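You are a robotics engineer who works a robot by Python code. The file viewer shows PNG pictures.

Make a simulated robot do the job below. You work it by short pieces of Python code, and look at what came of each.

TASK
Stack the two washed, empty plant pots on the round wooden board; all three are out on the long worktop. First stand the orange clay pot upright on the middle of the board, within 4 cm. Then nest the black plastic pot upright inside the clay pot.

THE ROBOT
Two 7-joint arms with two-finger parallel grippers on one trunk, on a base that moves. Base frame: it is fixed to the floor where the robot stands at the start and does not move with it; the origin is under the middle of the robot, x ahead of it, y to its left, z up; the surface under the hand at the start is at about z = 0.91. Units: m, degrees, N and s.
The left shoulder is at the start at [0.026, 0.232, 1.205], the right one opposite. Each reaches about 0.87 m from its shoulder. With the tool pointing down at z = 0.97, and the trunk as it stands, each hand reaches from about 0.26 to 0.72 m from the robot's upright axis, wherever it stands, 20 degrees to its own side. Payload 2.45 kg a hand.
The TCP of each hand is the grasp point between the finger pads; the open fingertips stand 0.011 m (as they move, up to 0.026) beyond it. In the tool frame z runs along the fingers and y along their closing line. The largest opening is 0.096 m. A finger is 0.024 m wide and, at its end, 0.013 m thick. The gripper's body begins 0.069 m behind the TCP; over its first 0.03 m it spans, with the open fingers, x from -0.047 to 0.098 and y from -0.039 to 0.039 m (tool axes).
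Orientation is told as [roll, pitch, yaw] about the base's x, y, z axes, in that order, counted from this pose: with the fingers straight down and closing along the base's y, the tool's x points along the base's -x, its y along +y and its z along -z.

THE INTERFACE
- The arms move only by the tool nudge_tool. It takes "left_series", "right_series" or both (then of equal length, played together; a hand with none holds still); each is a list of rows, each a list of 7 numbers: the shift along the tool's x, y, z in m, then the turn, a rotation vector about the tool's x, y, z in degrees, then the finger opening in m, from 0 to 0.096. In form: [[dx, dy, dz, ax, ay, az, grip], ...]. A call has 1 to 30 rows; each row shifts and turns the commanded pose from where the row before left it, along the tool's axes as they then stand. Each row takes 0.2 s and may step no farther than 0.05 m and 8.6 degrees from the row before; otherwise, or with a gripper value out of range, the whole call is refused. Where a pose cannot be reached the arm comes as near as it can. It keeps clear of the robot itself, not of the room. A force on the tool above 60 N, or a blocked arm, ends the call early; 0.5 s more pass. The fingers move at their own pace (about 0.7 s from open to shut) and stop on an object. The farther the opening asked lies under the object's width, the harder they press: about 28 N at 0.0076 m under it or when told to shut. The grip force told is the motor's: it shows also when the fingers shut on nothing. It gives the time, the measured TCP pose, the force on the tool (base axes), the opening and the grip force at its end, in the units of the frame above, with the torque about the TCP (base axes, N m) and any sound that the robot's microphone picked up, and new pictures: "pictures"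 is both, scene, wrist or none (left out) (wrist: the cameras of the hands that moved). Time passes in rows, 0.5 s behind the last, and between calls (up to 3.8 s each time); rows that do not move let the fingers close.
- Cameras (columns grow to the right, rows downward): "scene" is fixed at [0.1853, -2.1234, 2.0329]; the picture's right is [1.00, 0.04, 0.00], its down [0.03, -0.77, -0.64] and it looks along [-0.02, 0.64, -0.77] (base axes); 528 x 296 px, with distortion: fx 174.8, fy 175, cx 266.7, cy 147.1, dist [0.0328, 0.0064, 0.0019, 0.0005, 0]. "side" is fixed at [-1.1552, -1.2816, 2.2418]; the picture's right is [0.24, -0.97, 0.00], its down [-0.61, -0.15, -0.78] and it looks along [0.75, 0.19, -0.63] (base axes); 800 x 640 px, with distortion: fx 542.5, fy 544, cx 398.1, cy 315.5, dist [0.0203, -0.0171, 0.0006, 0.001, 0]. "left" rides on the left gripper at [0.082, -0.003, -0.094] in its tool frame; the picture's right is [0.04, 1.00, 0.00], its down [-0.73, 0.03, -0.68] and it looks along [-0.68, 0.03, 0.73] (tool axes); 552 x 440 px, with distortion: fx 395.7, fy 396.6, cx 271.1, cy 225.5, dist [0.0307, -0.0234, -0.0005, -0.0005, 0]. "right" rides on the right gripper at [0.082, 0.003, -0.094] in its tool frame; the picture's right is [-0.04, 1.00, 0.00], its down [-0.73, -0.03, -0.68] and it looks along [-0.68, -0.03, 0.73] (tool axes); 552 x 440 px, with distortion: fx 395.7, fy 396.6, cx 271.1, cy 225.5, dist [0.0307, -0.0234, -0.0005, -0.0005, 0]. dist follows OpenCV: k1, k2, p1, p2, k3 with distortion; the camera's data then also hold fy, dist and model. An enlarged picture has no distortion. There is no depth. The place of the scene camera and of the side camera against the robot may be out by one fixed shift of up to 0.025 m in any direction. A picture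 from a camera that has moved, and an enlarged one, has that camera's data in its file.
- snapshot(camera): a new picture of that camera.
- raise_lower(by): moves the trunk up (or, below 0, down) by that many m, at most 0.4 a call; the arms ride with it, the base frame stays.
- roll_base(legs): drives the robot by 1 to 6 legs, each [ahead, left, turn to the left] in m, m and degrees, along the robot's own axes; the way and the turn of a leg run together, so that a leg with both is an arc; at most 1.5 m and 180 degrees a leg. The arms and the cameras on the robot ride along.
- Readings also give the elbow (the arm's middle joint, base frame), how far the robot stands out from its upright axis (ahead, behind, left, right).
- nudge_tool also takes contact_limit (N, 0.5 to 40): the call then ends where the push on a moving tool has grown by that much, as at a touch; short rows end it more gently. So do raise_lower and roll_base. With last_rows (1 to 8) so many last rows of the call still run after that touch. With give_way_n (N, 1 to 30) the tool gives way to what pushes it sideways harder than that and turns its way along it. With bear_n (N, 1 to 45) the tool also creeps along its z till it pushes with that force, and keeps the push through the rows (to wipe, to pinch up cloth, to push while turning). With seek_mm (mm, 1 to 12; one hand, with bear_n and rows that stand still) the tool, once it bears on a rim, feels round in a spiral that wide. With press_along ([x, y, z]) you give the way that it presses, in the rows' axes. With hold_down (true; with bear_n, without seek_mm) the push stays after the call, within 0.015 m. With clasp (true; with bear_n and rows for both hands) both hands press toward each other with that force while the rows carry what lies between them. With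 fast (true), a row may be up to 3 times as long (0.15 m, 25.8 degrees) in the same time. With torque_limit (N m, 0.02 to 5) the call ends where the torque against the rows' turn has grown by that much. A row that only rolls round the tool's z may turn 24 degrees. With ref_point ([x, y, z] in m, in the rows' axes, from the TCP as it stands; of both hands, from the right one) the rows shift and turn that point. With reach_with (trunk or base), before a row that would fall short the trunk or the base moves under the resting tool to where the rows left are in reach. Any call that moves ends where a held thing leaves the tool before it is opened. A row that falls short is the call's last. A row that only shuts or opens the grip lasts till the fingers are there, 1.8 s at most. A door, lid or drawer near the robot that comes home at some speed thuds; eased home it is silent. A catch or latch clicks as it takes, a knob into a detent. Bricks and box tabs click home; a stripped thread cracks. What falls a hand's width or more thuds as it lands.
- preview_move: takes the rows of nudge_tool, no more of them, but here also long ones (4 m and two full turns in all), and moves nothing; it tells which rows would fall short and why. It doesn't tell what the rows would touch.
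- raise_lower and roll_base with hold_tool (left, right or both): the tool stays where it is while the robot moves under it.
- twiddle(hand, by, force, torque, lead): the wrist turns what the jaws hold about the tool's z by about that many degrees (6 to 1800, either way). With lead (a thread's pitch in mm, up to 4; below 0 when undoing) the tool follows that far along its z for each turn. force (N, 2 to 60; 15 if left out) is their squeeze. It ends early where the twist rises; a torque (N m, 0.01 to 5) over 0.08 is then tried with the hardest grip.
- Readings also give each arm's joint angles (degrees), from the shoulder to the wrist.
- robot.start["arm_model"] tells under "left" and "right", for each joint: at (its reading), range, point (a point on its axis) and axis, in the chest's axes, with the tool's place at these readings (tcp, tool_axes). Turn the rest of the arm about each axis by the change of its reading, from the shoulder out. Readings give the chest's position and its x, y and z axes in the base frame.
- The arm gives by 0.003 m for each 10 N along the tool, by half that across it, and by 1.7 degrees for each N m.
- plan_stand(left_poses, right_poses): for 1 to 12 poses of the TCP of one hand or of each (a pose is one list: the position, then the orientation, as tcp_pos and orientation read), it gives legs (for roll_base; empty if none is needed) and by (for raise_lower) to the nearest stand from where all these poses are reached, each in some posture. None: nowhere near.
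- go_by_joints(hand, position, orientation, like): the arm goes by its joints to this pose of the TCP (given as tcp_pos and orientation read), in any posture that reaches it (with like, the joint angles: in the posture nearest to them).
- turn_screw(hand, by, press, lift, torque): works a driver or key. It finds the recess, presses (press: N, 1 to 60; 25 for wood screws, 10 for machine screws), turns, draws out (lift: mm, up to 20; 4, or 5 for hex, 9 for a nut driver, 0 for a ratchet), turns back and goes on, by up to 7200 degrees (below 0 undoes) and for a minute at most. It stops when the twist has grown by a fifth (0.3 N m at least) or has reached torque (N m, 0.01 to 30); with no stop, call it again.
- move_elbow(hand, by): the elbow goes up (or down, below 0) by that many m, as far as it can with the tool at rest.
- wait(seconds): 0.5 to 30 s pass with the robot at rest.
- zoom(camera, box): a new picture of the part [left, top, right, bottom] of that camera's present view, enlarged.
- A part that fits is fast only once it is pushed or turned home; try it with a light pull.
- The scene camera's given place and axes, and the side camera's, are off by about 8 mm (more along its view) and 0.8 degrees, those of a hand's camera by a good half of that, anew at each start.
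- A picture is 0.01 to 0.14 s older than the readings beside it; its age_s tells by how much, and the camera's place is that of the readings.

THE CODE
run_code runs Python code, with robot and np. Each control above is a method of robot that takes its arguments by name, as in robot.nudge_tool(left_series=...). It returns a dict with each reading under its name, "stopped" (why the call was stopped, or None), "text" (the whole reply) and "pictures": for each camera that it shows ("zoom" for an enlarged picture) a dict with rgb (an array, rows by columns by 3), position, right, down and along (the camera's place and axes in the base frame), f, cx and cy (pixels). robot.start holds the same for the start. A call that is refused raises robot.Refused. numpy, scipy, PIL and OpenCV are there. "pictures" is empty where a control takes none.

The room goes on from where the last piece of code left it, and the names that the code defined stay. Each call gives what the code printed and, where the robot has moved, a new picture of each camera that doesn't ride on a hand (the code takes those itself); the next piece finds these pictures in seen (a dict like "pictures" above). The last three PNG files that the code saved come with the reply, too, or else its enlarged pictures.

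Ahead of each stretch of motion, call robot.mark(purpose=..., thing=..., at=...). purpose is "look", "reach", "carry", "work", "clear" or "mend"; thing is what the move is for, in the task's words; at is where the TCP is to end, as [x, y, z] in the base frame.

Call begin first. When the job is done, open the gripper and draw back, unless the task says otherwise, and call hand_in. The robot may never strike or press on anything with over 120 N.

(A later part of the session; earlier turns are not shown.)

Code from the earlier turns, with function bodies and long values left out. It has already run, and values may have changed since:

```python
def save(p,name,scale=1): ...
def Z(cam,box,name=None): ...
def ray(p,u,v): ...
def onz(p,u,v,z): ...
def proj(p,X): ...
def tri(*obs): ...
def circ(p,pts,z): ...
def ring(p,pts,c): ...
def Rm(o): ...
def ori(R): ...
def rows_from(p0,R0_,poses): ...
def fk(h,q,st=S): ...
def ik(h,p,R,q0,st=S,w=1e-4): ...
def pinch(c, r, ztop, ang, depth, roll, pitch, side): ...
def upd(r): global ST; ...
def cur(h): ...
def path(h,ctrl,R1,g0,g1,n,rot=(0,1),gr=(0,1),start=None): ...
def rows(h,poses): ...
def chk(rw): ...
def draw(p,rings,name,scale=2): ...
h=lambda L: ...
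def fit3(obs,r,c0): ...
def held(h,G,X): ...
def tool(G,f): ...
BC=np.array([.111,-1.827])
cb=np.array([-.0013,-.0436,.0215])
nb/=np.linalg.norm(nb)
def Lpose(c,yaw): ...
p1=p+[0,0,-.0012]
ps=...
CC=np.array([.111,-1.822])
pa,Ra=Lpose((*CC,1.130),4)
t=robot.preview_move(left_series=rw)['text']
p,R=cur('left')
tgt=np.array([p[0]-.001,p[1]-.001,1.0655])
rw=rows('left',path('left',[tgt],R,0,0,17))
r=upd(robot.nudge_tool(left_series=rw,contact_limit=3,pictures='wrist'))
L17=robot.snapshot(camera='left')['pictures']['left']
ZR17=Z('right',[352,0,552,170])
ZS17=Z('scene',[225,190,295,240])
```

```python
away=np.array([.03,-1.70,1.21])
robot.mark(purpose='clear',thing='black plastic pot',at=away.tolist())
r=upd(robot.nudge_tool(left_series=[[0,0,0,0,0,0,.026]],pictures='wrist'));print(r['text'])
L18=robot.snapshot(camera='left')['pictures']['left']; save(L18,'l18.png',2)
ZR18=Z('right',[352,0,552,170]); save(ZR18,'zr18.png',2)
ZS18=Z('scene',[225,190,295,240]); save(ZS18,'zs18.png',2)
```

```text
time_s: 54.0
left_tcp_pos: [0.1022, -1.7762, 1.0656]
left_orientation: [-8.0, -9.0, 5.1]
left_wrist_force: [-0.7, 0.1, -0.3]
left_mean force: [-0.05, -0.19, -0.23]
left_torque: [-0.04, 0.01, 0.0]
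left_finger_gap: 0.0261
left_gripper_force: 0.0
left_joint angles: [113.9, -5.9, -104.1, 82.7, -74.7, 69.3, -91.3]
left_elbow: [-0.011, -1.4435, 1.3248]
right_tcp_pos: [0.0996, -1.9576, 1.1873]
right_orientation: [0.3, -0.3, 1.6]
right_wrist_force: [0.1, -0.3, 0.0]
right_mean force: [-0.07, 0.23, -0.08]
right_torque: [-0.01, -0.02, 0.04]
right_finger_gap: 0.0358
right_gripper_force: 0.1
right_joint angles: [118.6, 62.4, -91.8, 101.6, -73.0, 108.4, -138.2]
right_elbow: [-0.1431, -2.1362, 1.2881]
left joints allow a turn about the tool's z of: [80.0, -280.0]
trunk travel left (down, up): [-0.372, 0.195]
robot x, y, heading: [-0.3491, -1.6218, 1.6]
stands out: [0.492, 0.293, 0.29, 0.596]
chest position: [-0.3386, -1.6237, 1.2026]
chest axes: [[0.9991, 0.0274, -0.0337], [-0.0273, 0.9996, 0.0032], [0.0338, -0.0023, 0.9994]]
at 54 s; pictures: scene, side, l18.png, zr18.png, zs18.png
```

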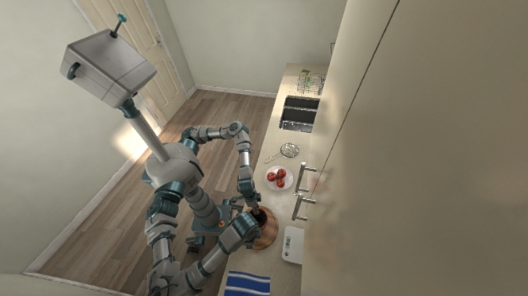

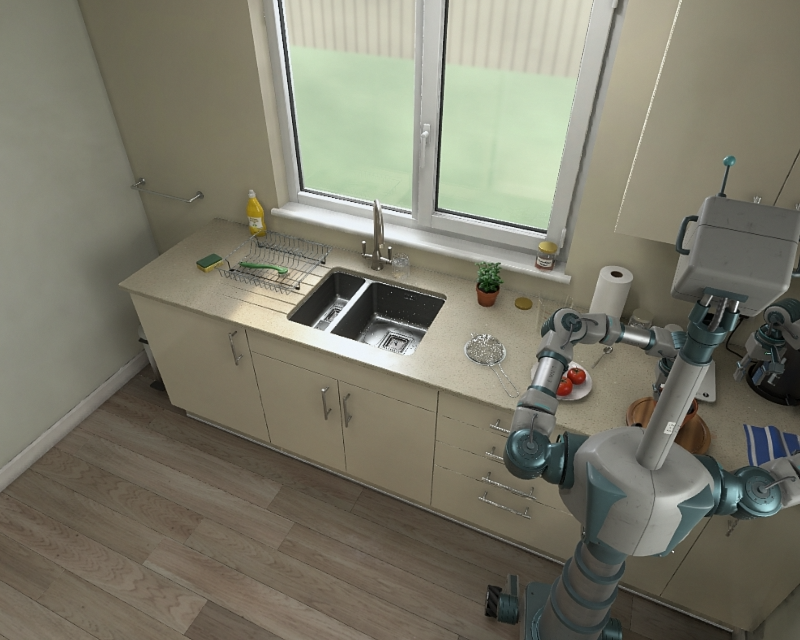

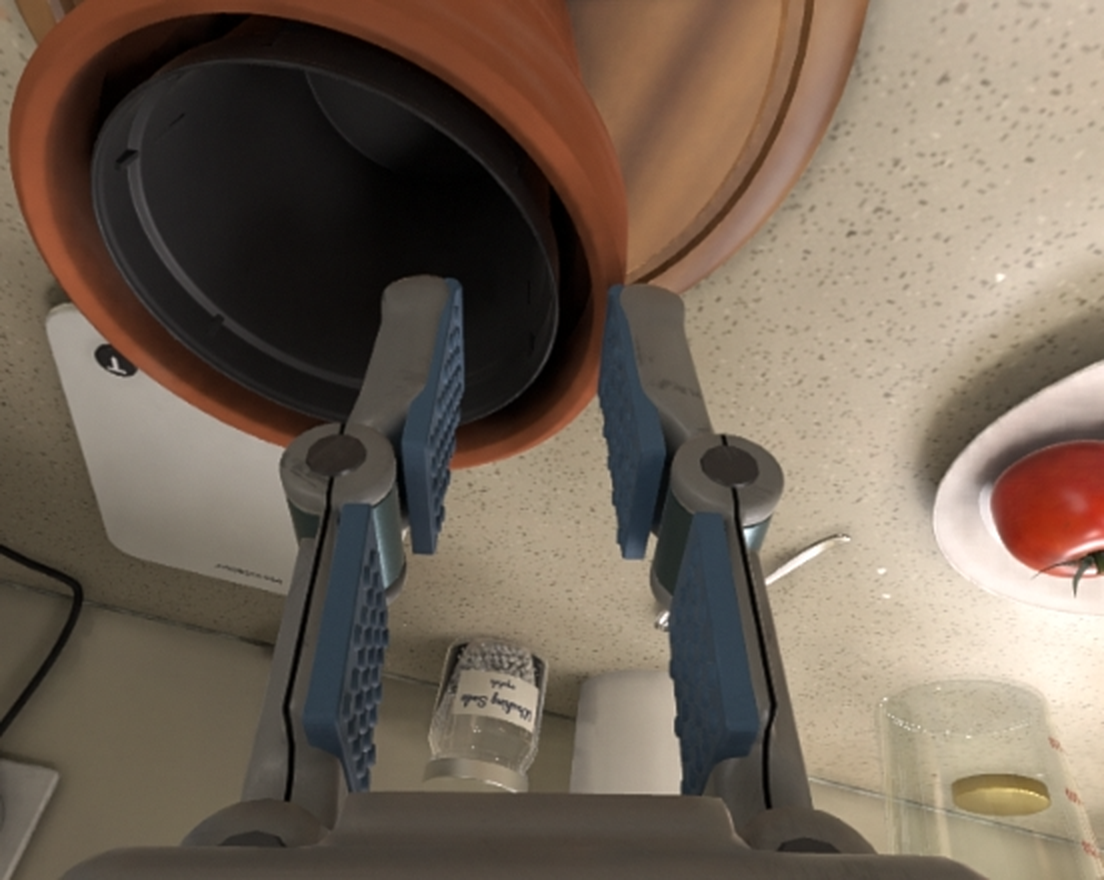

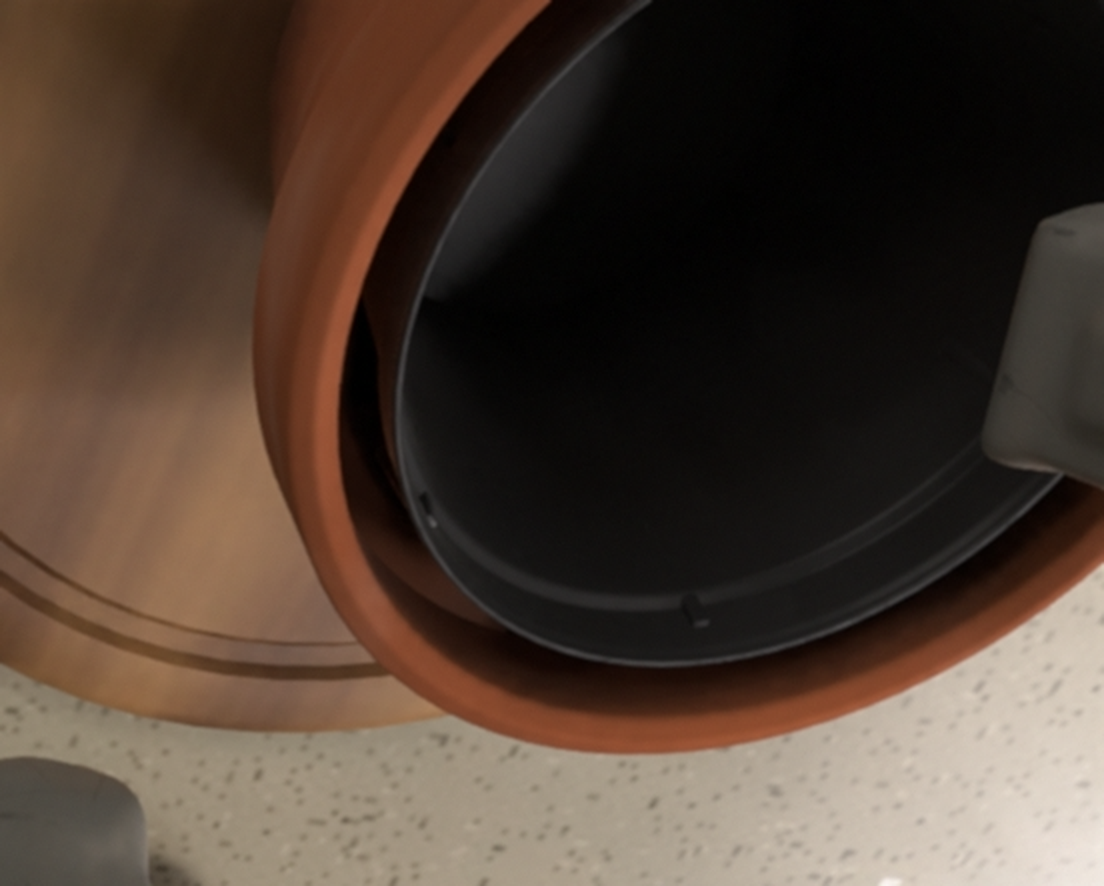

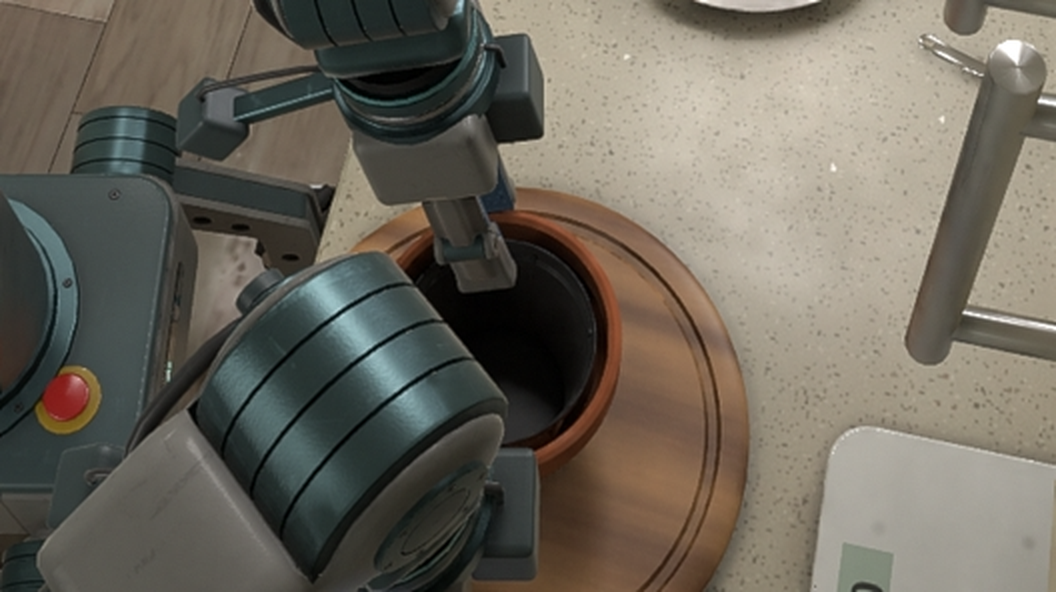

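```python
l18=h([(92,180),(110,118),(165,76),(240,58),(330,72),(410,108),(480,163),(535,235),(558,305),(545,362),(510,402),(470,424),(330,420),(240,385),(160,322),(108,245)])
c18=h([(48,170),(68,90),(130,35),(230,12),(330,29),(430,73),(510,138),(570,215),(598,300),(585,375),(535,425),(470,449),(280,430),(170,372),(85,280)])
fb=fit3([(L18,l18)],.0442,(.11,-1.82,1.03));fc=fit3([(L18,c18)],.0518,(.11,-1.82,1.03));print('black',fb,'\nclay',fc)
if fb[2]<6:
    p,R=cur('left')
    rw=rows('left',path('left',[p+[-.008,.008,.08],away],Rm((0,0,5)),.026,.096,9,rot=(.2,1),gr=(.15,.9)));chk(rw)
    rr=[[0,0,0,0,0,0,max(.036,x[6])] for x in rw]
    t=robot.preview_move(left_series=rw)['text'];print(t)
    if 'every row' in t:
        r=upd(robot.nudge_tool(left_series=rw,right_series=rr,pictures='wrist'));print(r['text'])
        L19=robot.snapshot(camera='left')['pictures']['left']; draw(L19,[((*fc[0][:2],.931),.103),(fc[0],.052)],'l19.png',2)
        ZS19=Z('scene',[215,195,305,255]); save(ZS19,'zs19.png',2)
```

```text
black (array([ 0.1137, -1.8221,  1.0303]), array([ 0.0335, -0.0151,  0.9993]), 2.1, 0.0002613811023499132) 
clay (array([ 0.1148, -1.8218,  1.031 ]), array([0.0265, 0.0116, 0.9996]), 1.7, 0.00038236736916078787)
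9 rows, max step 0.0296 2.43
every row is in reach
time_s: 56.3
left_tcp_pos: [0.0283, -1.701, 1.2084]
left_orientation: [0.0, -0.3, 5.2]
left_wrist_force: [0.0, 0.1, 0.4]
left_torque: [-0.01, 0.02, 0.0]
left_finger_gap: 0.0957
left_gripper_force: 0.1
left_joint angles: [126.2, 4.0, -92.8, 88.9, -56.1, 90.4, -92.1]
left_elbow: [-0.0431, -1.3875, 1.3968]
right_tcp_pos: [0.1004, -1.9575, 1.1875]
right_orientation: [0.3, -0.3, 1.6]
right_wrist_force: [0.4, -0.1, 0.1]
right_torque: [0.01, 0.0, 0.02]
right_finger_gap: 0.0961
right_gripper_force: 0.0
right_joint angles: [118.5, 62.5, -91.7, 101.5, -73.1, 108.5, -138.4]
right_elbow: [-0.1425, -2.1363, 1.2886]
left joints allow a turn about the tool's z of: [90.0, -310.0]
right joints allow a turn about the tool's z of: [310.0, -30.0]
trunk travel left (down, up): [-0.372, 0.195]
robot x, y, heading: [-0.3492, -1.6218, 1.6]
stands out: [0.492, 0.293, 0.294, 0.595]
chest position: [-0.3379, -1.6237, 1.2029]
chest axes: [[0.9991, 0.0273, -0.0336], [-0.0273, 0.9996, 0.0027], [0.0336, -0.0018, 0.9994]]
at 56 s; pictures: scene, side, l19.png, zs19.png
```

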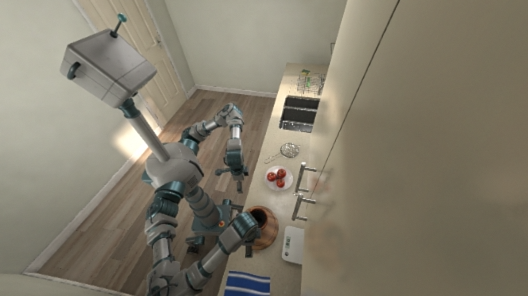

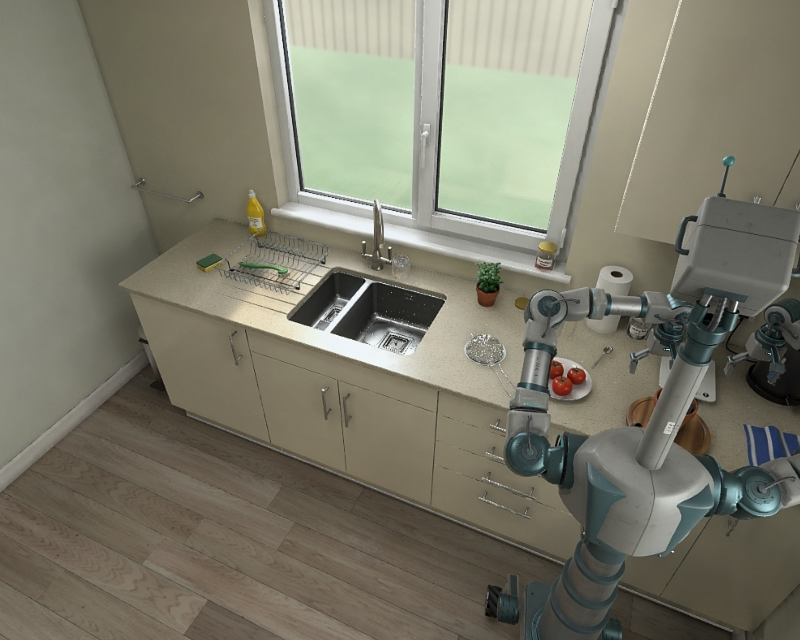

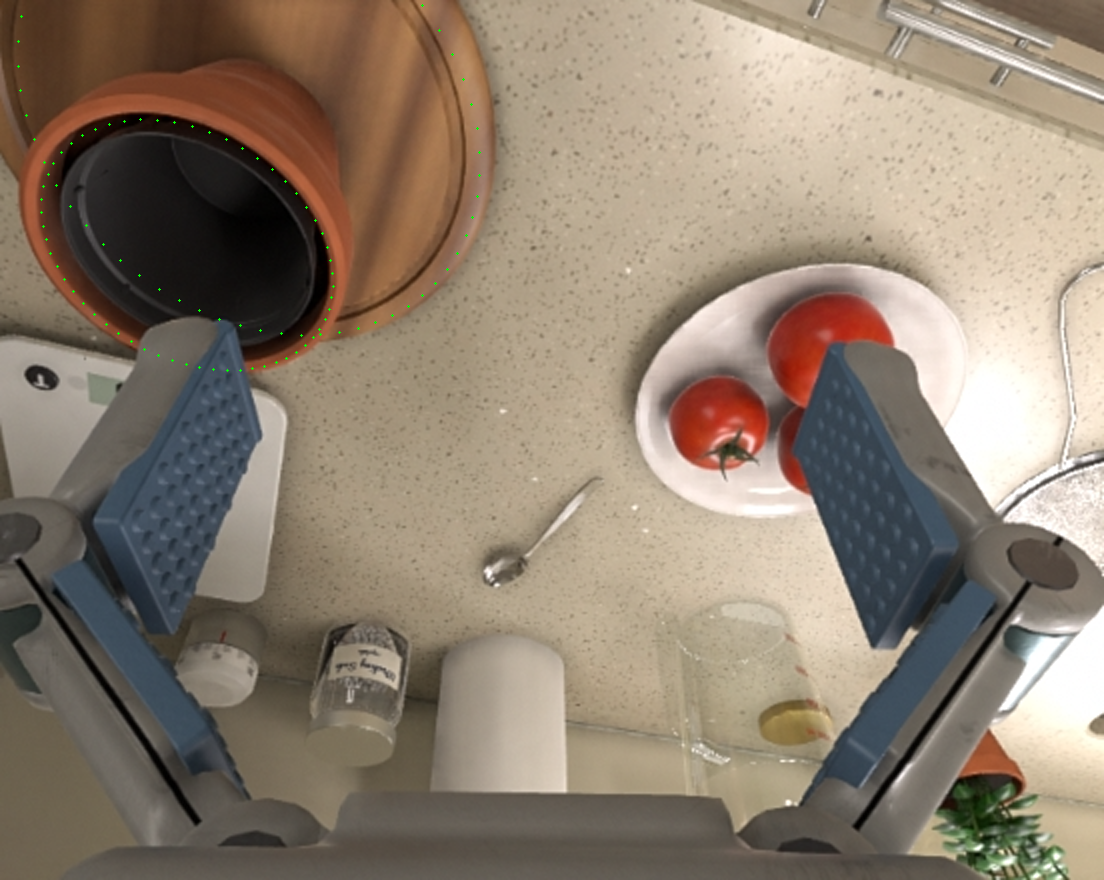

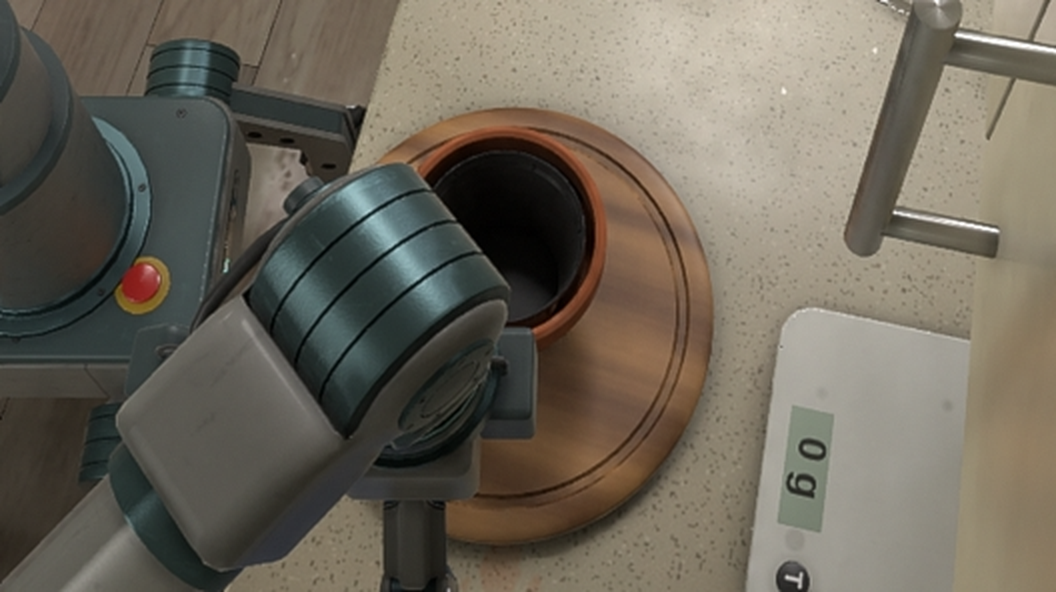

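Request:
hand_in()

```text
Handed in.
```

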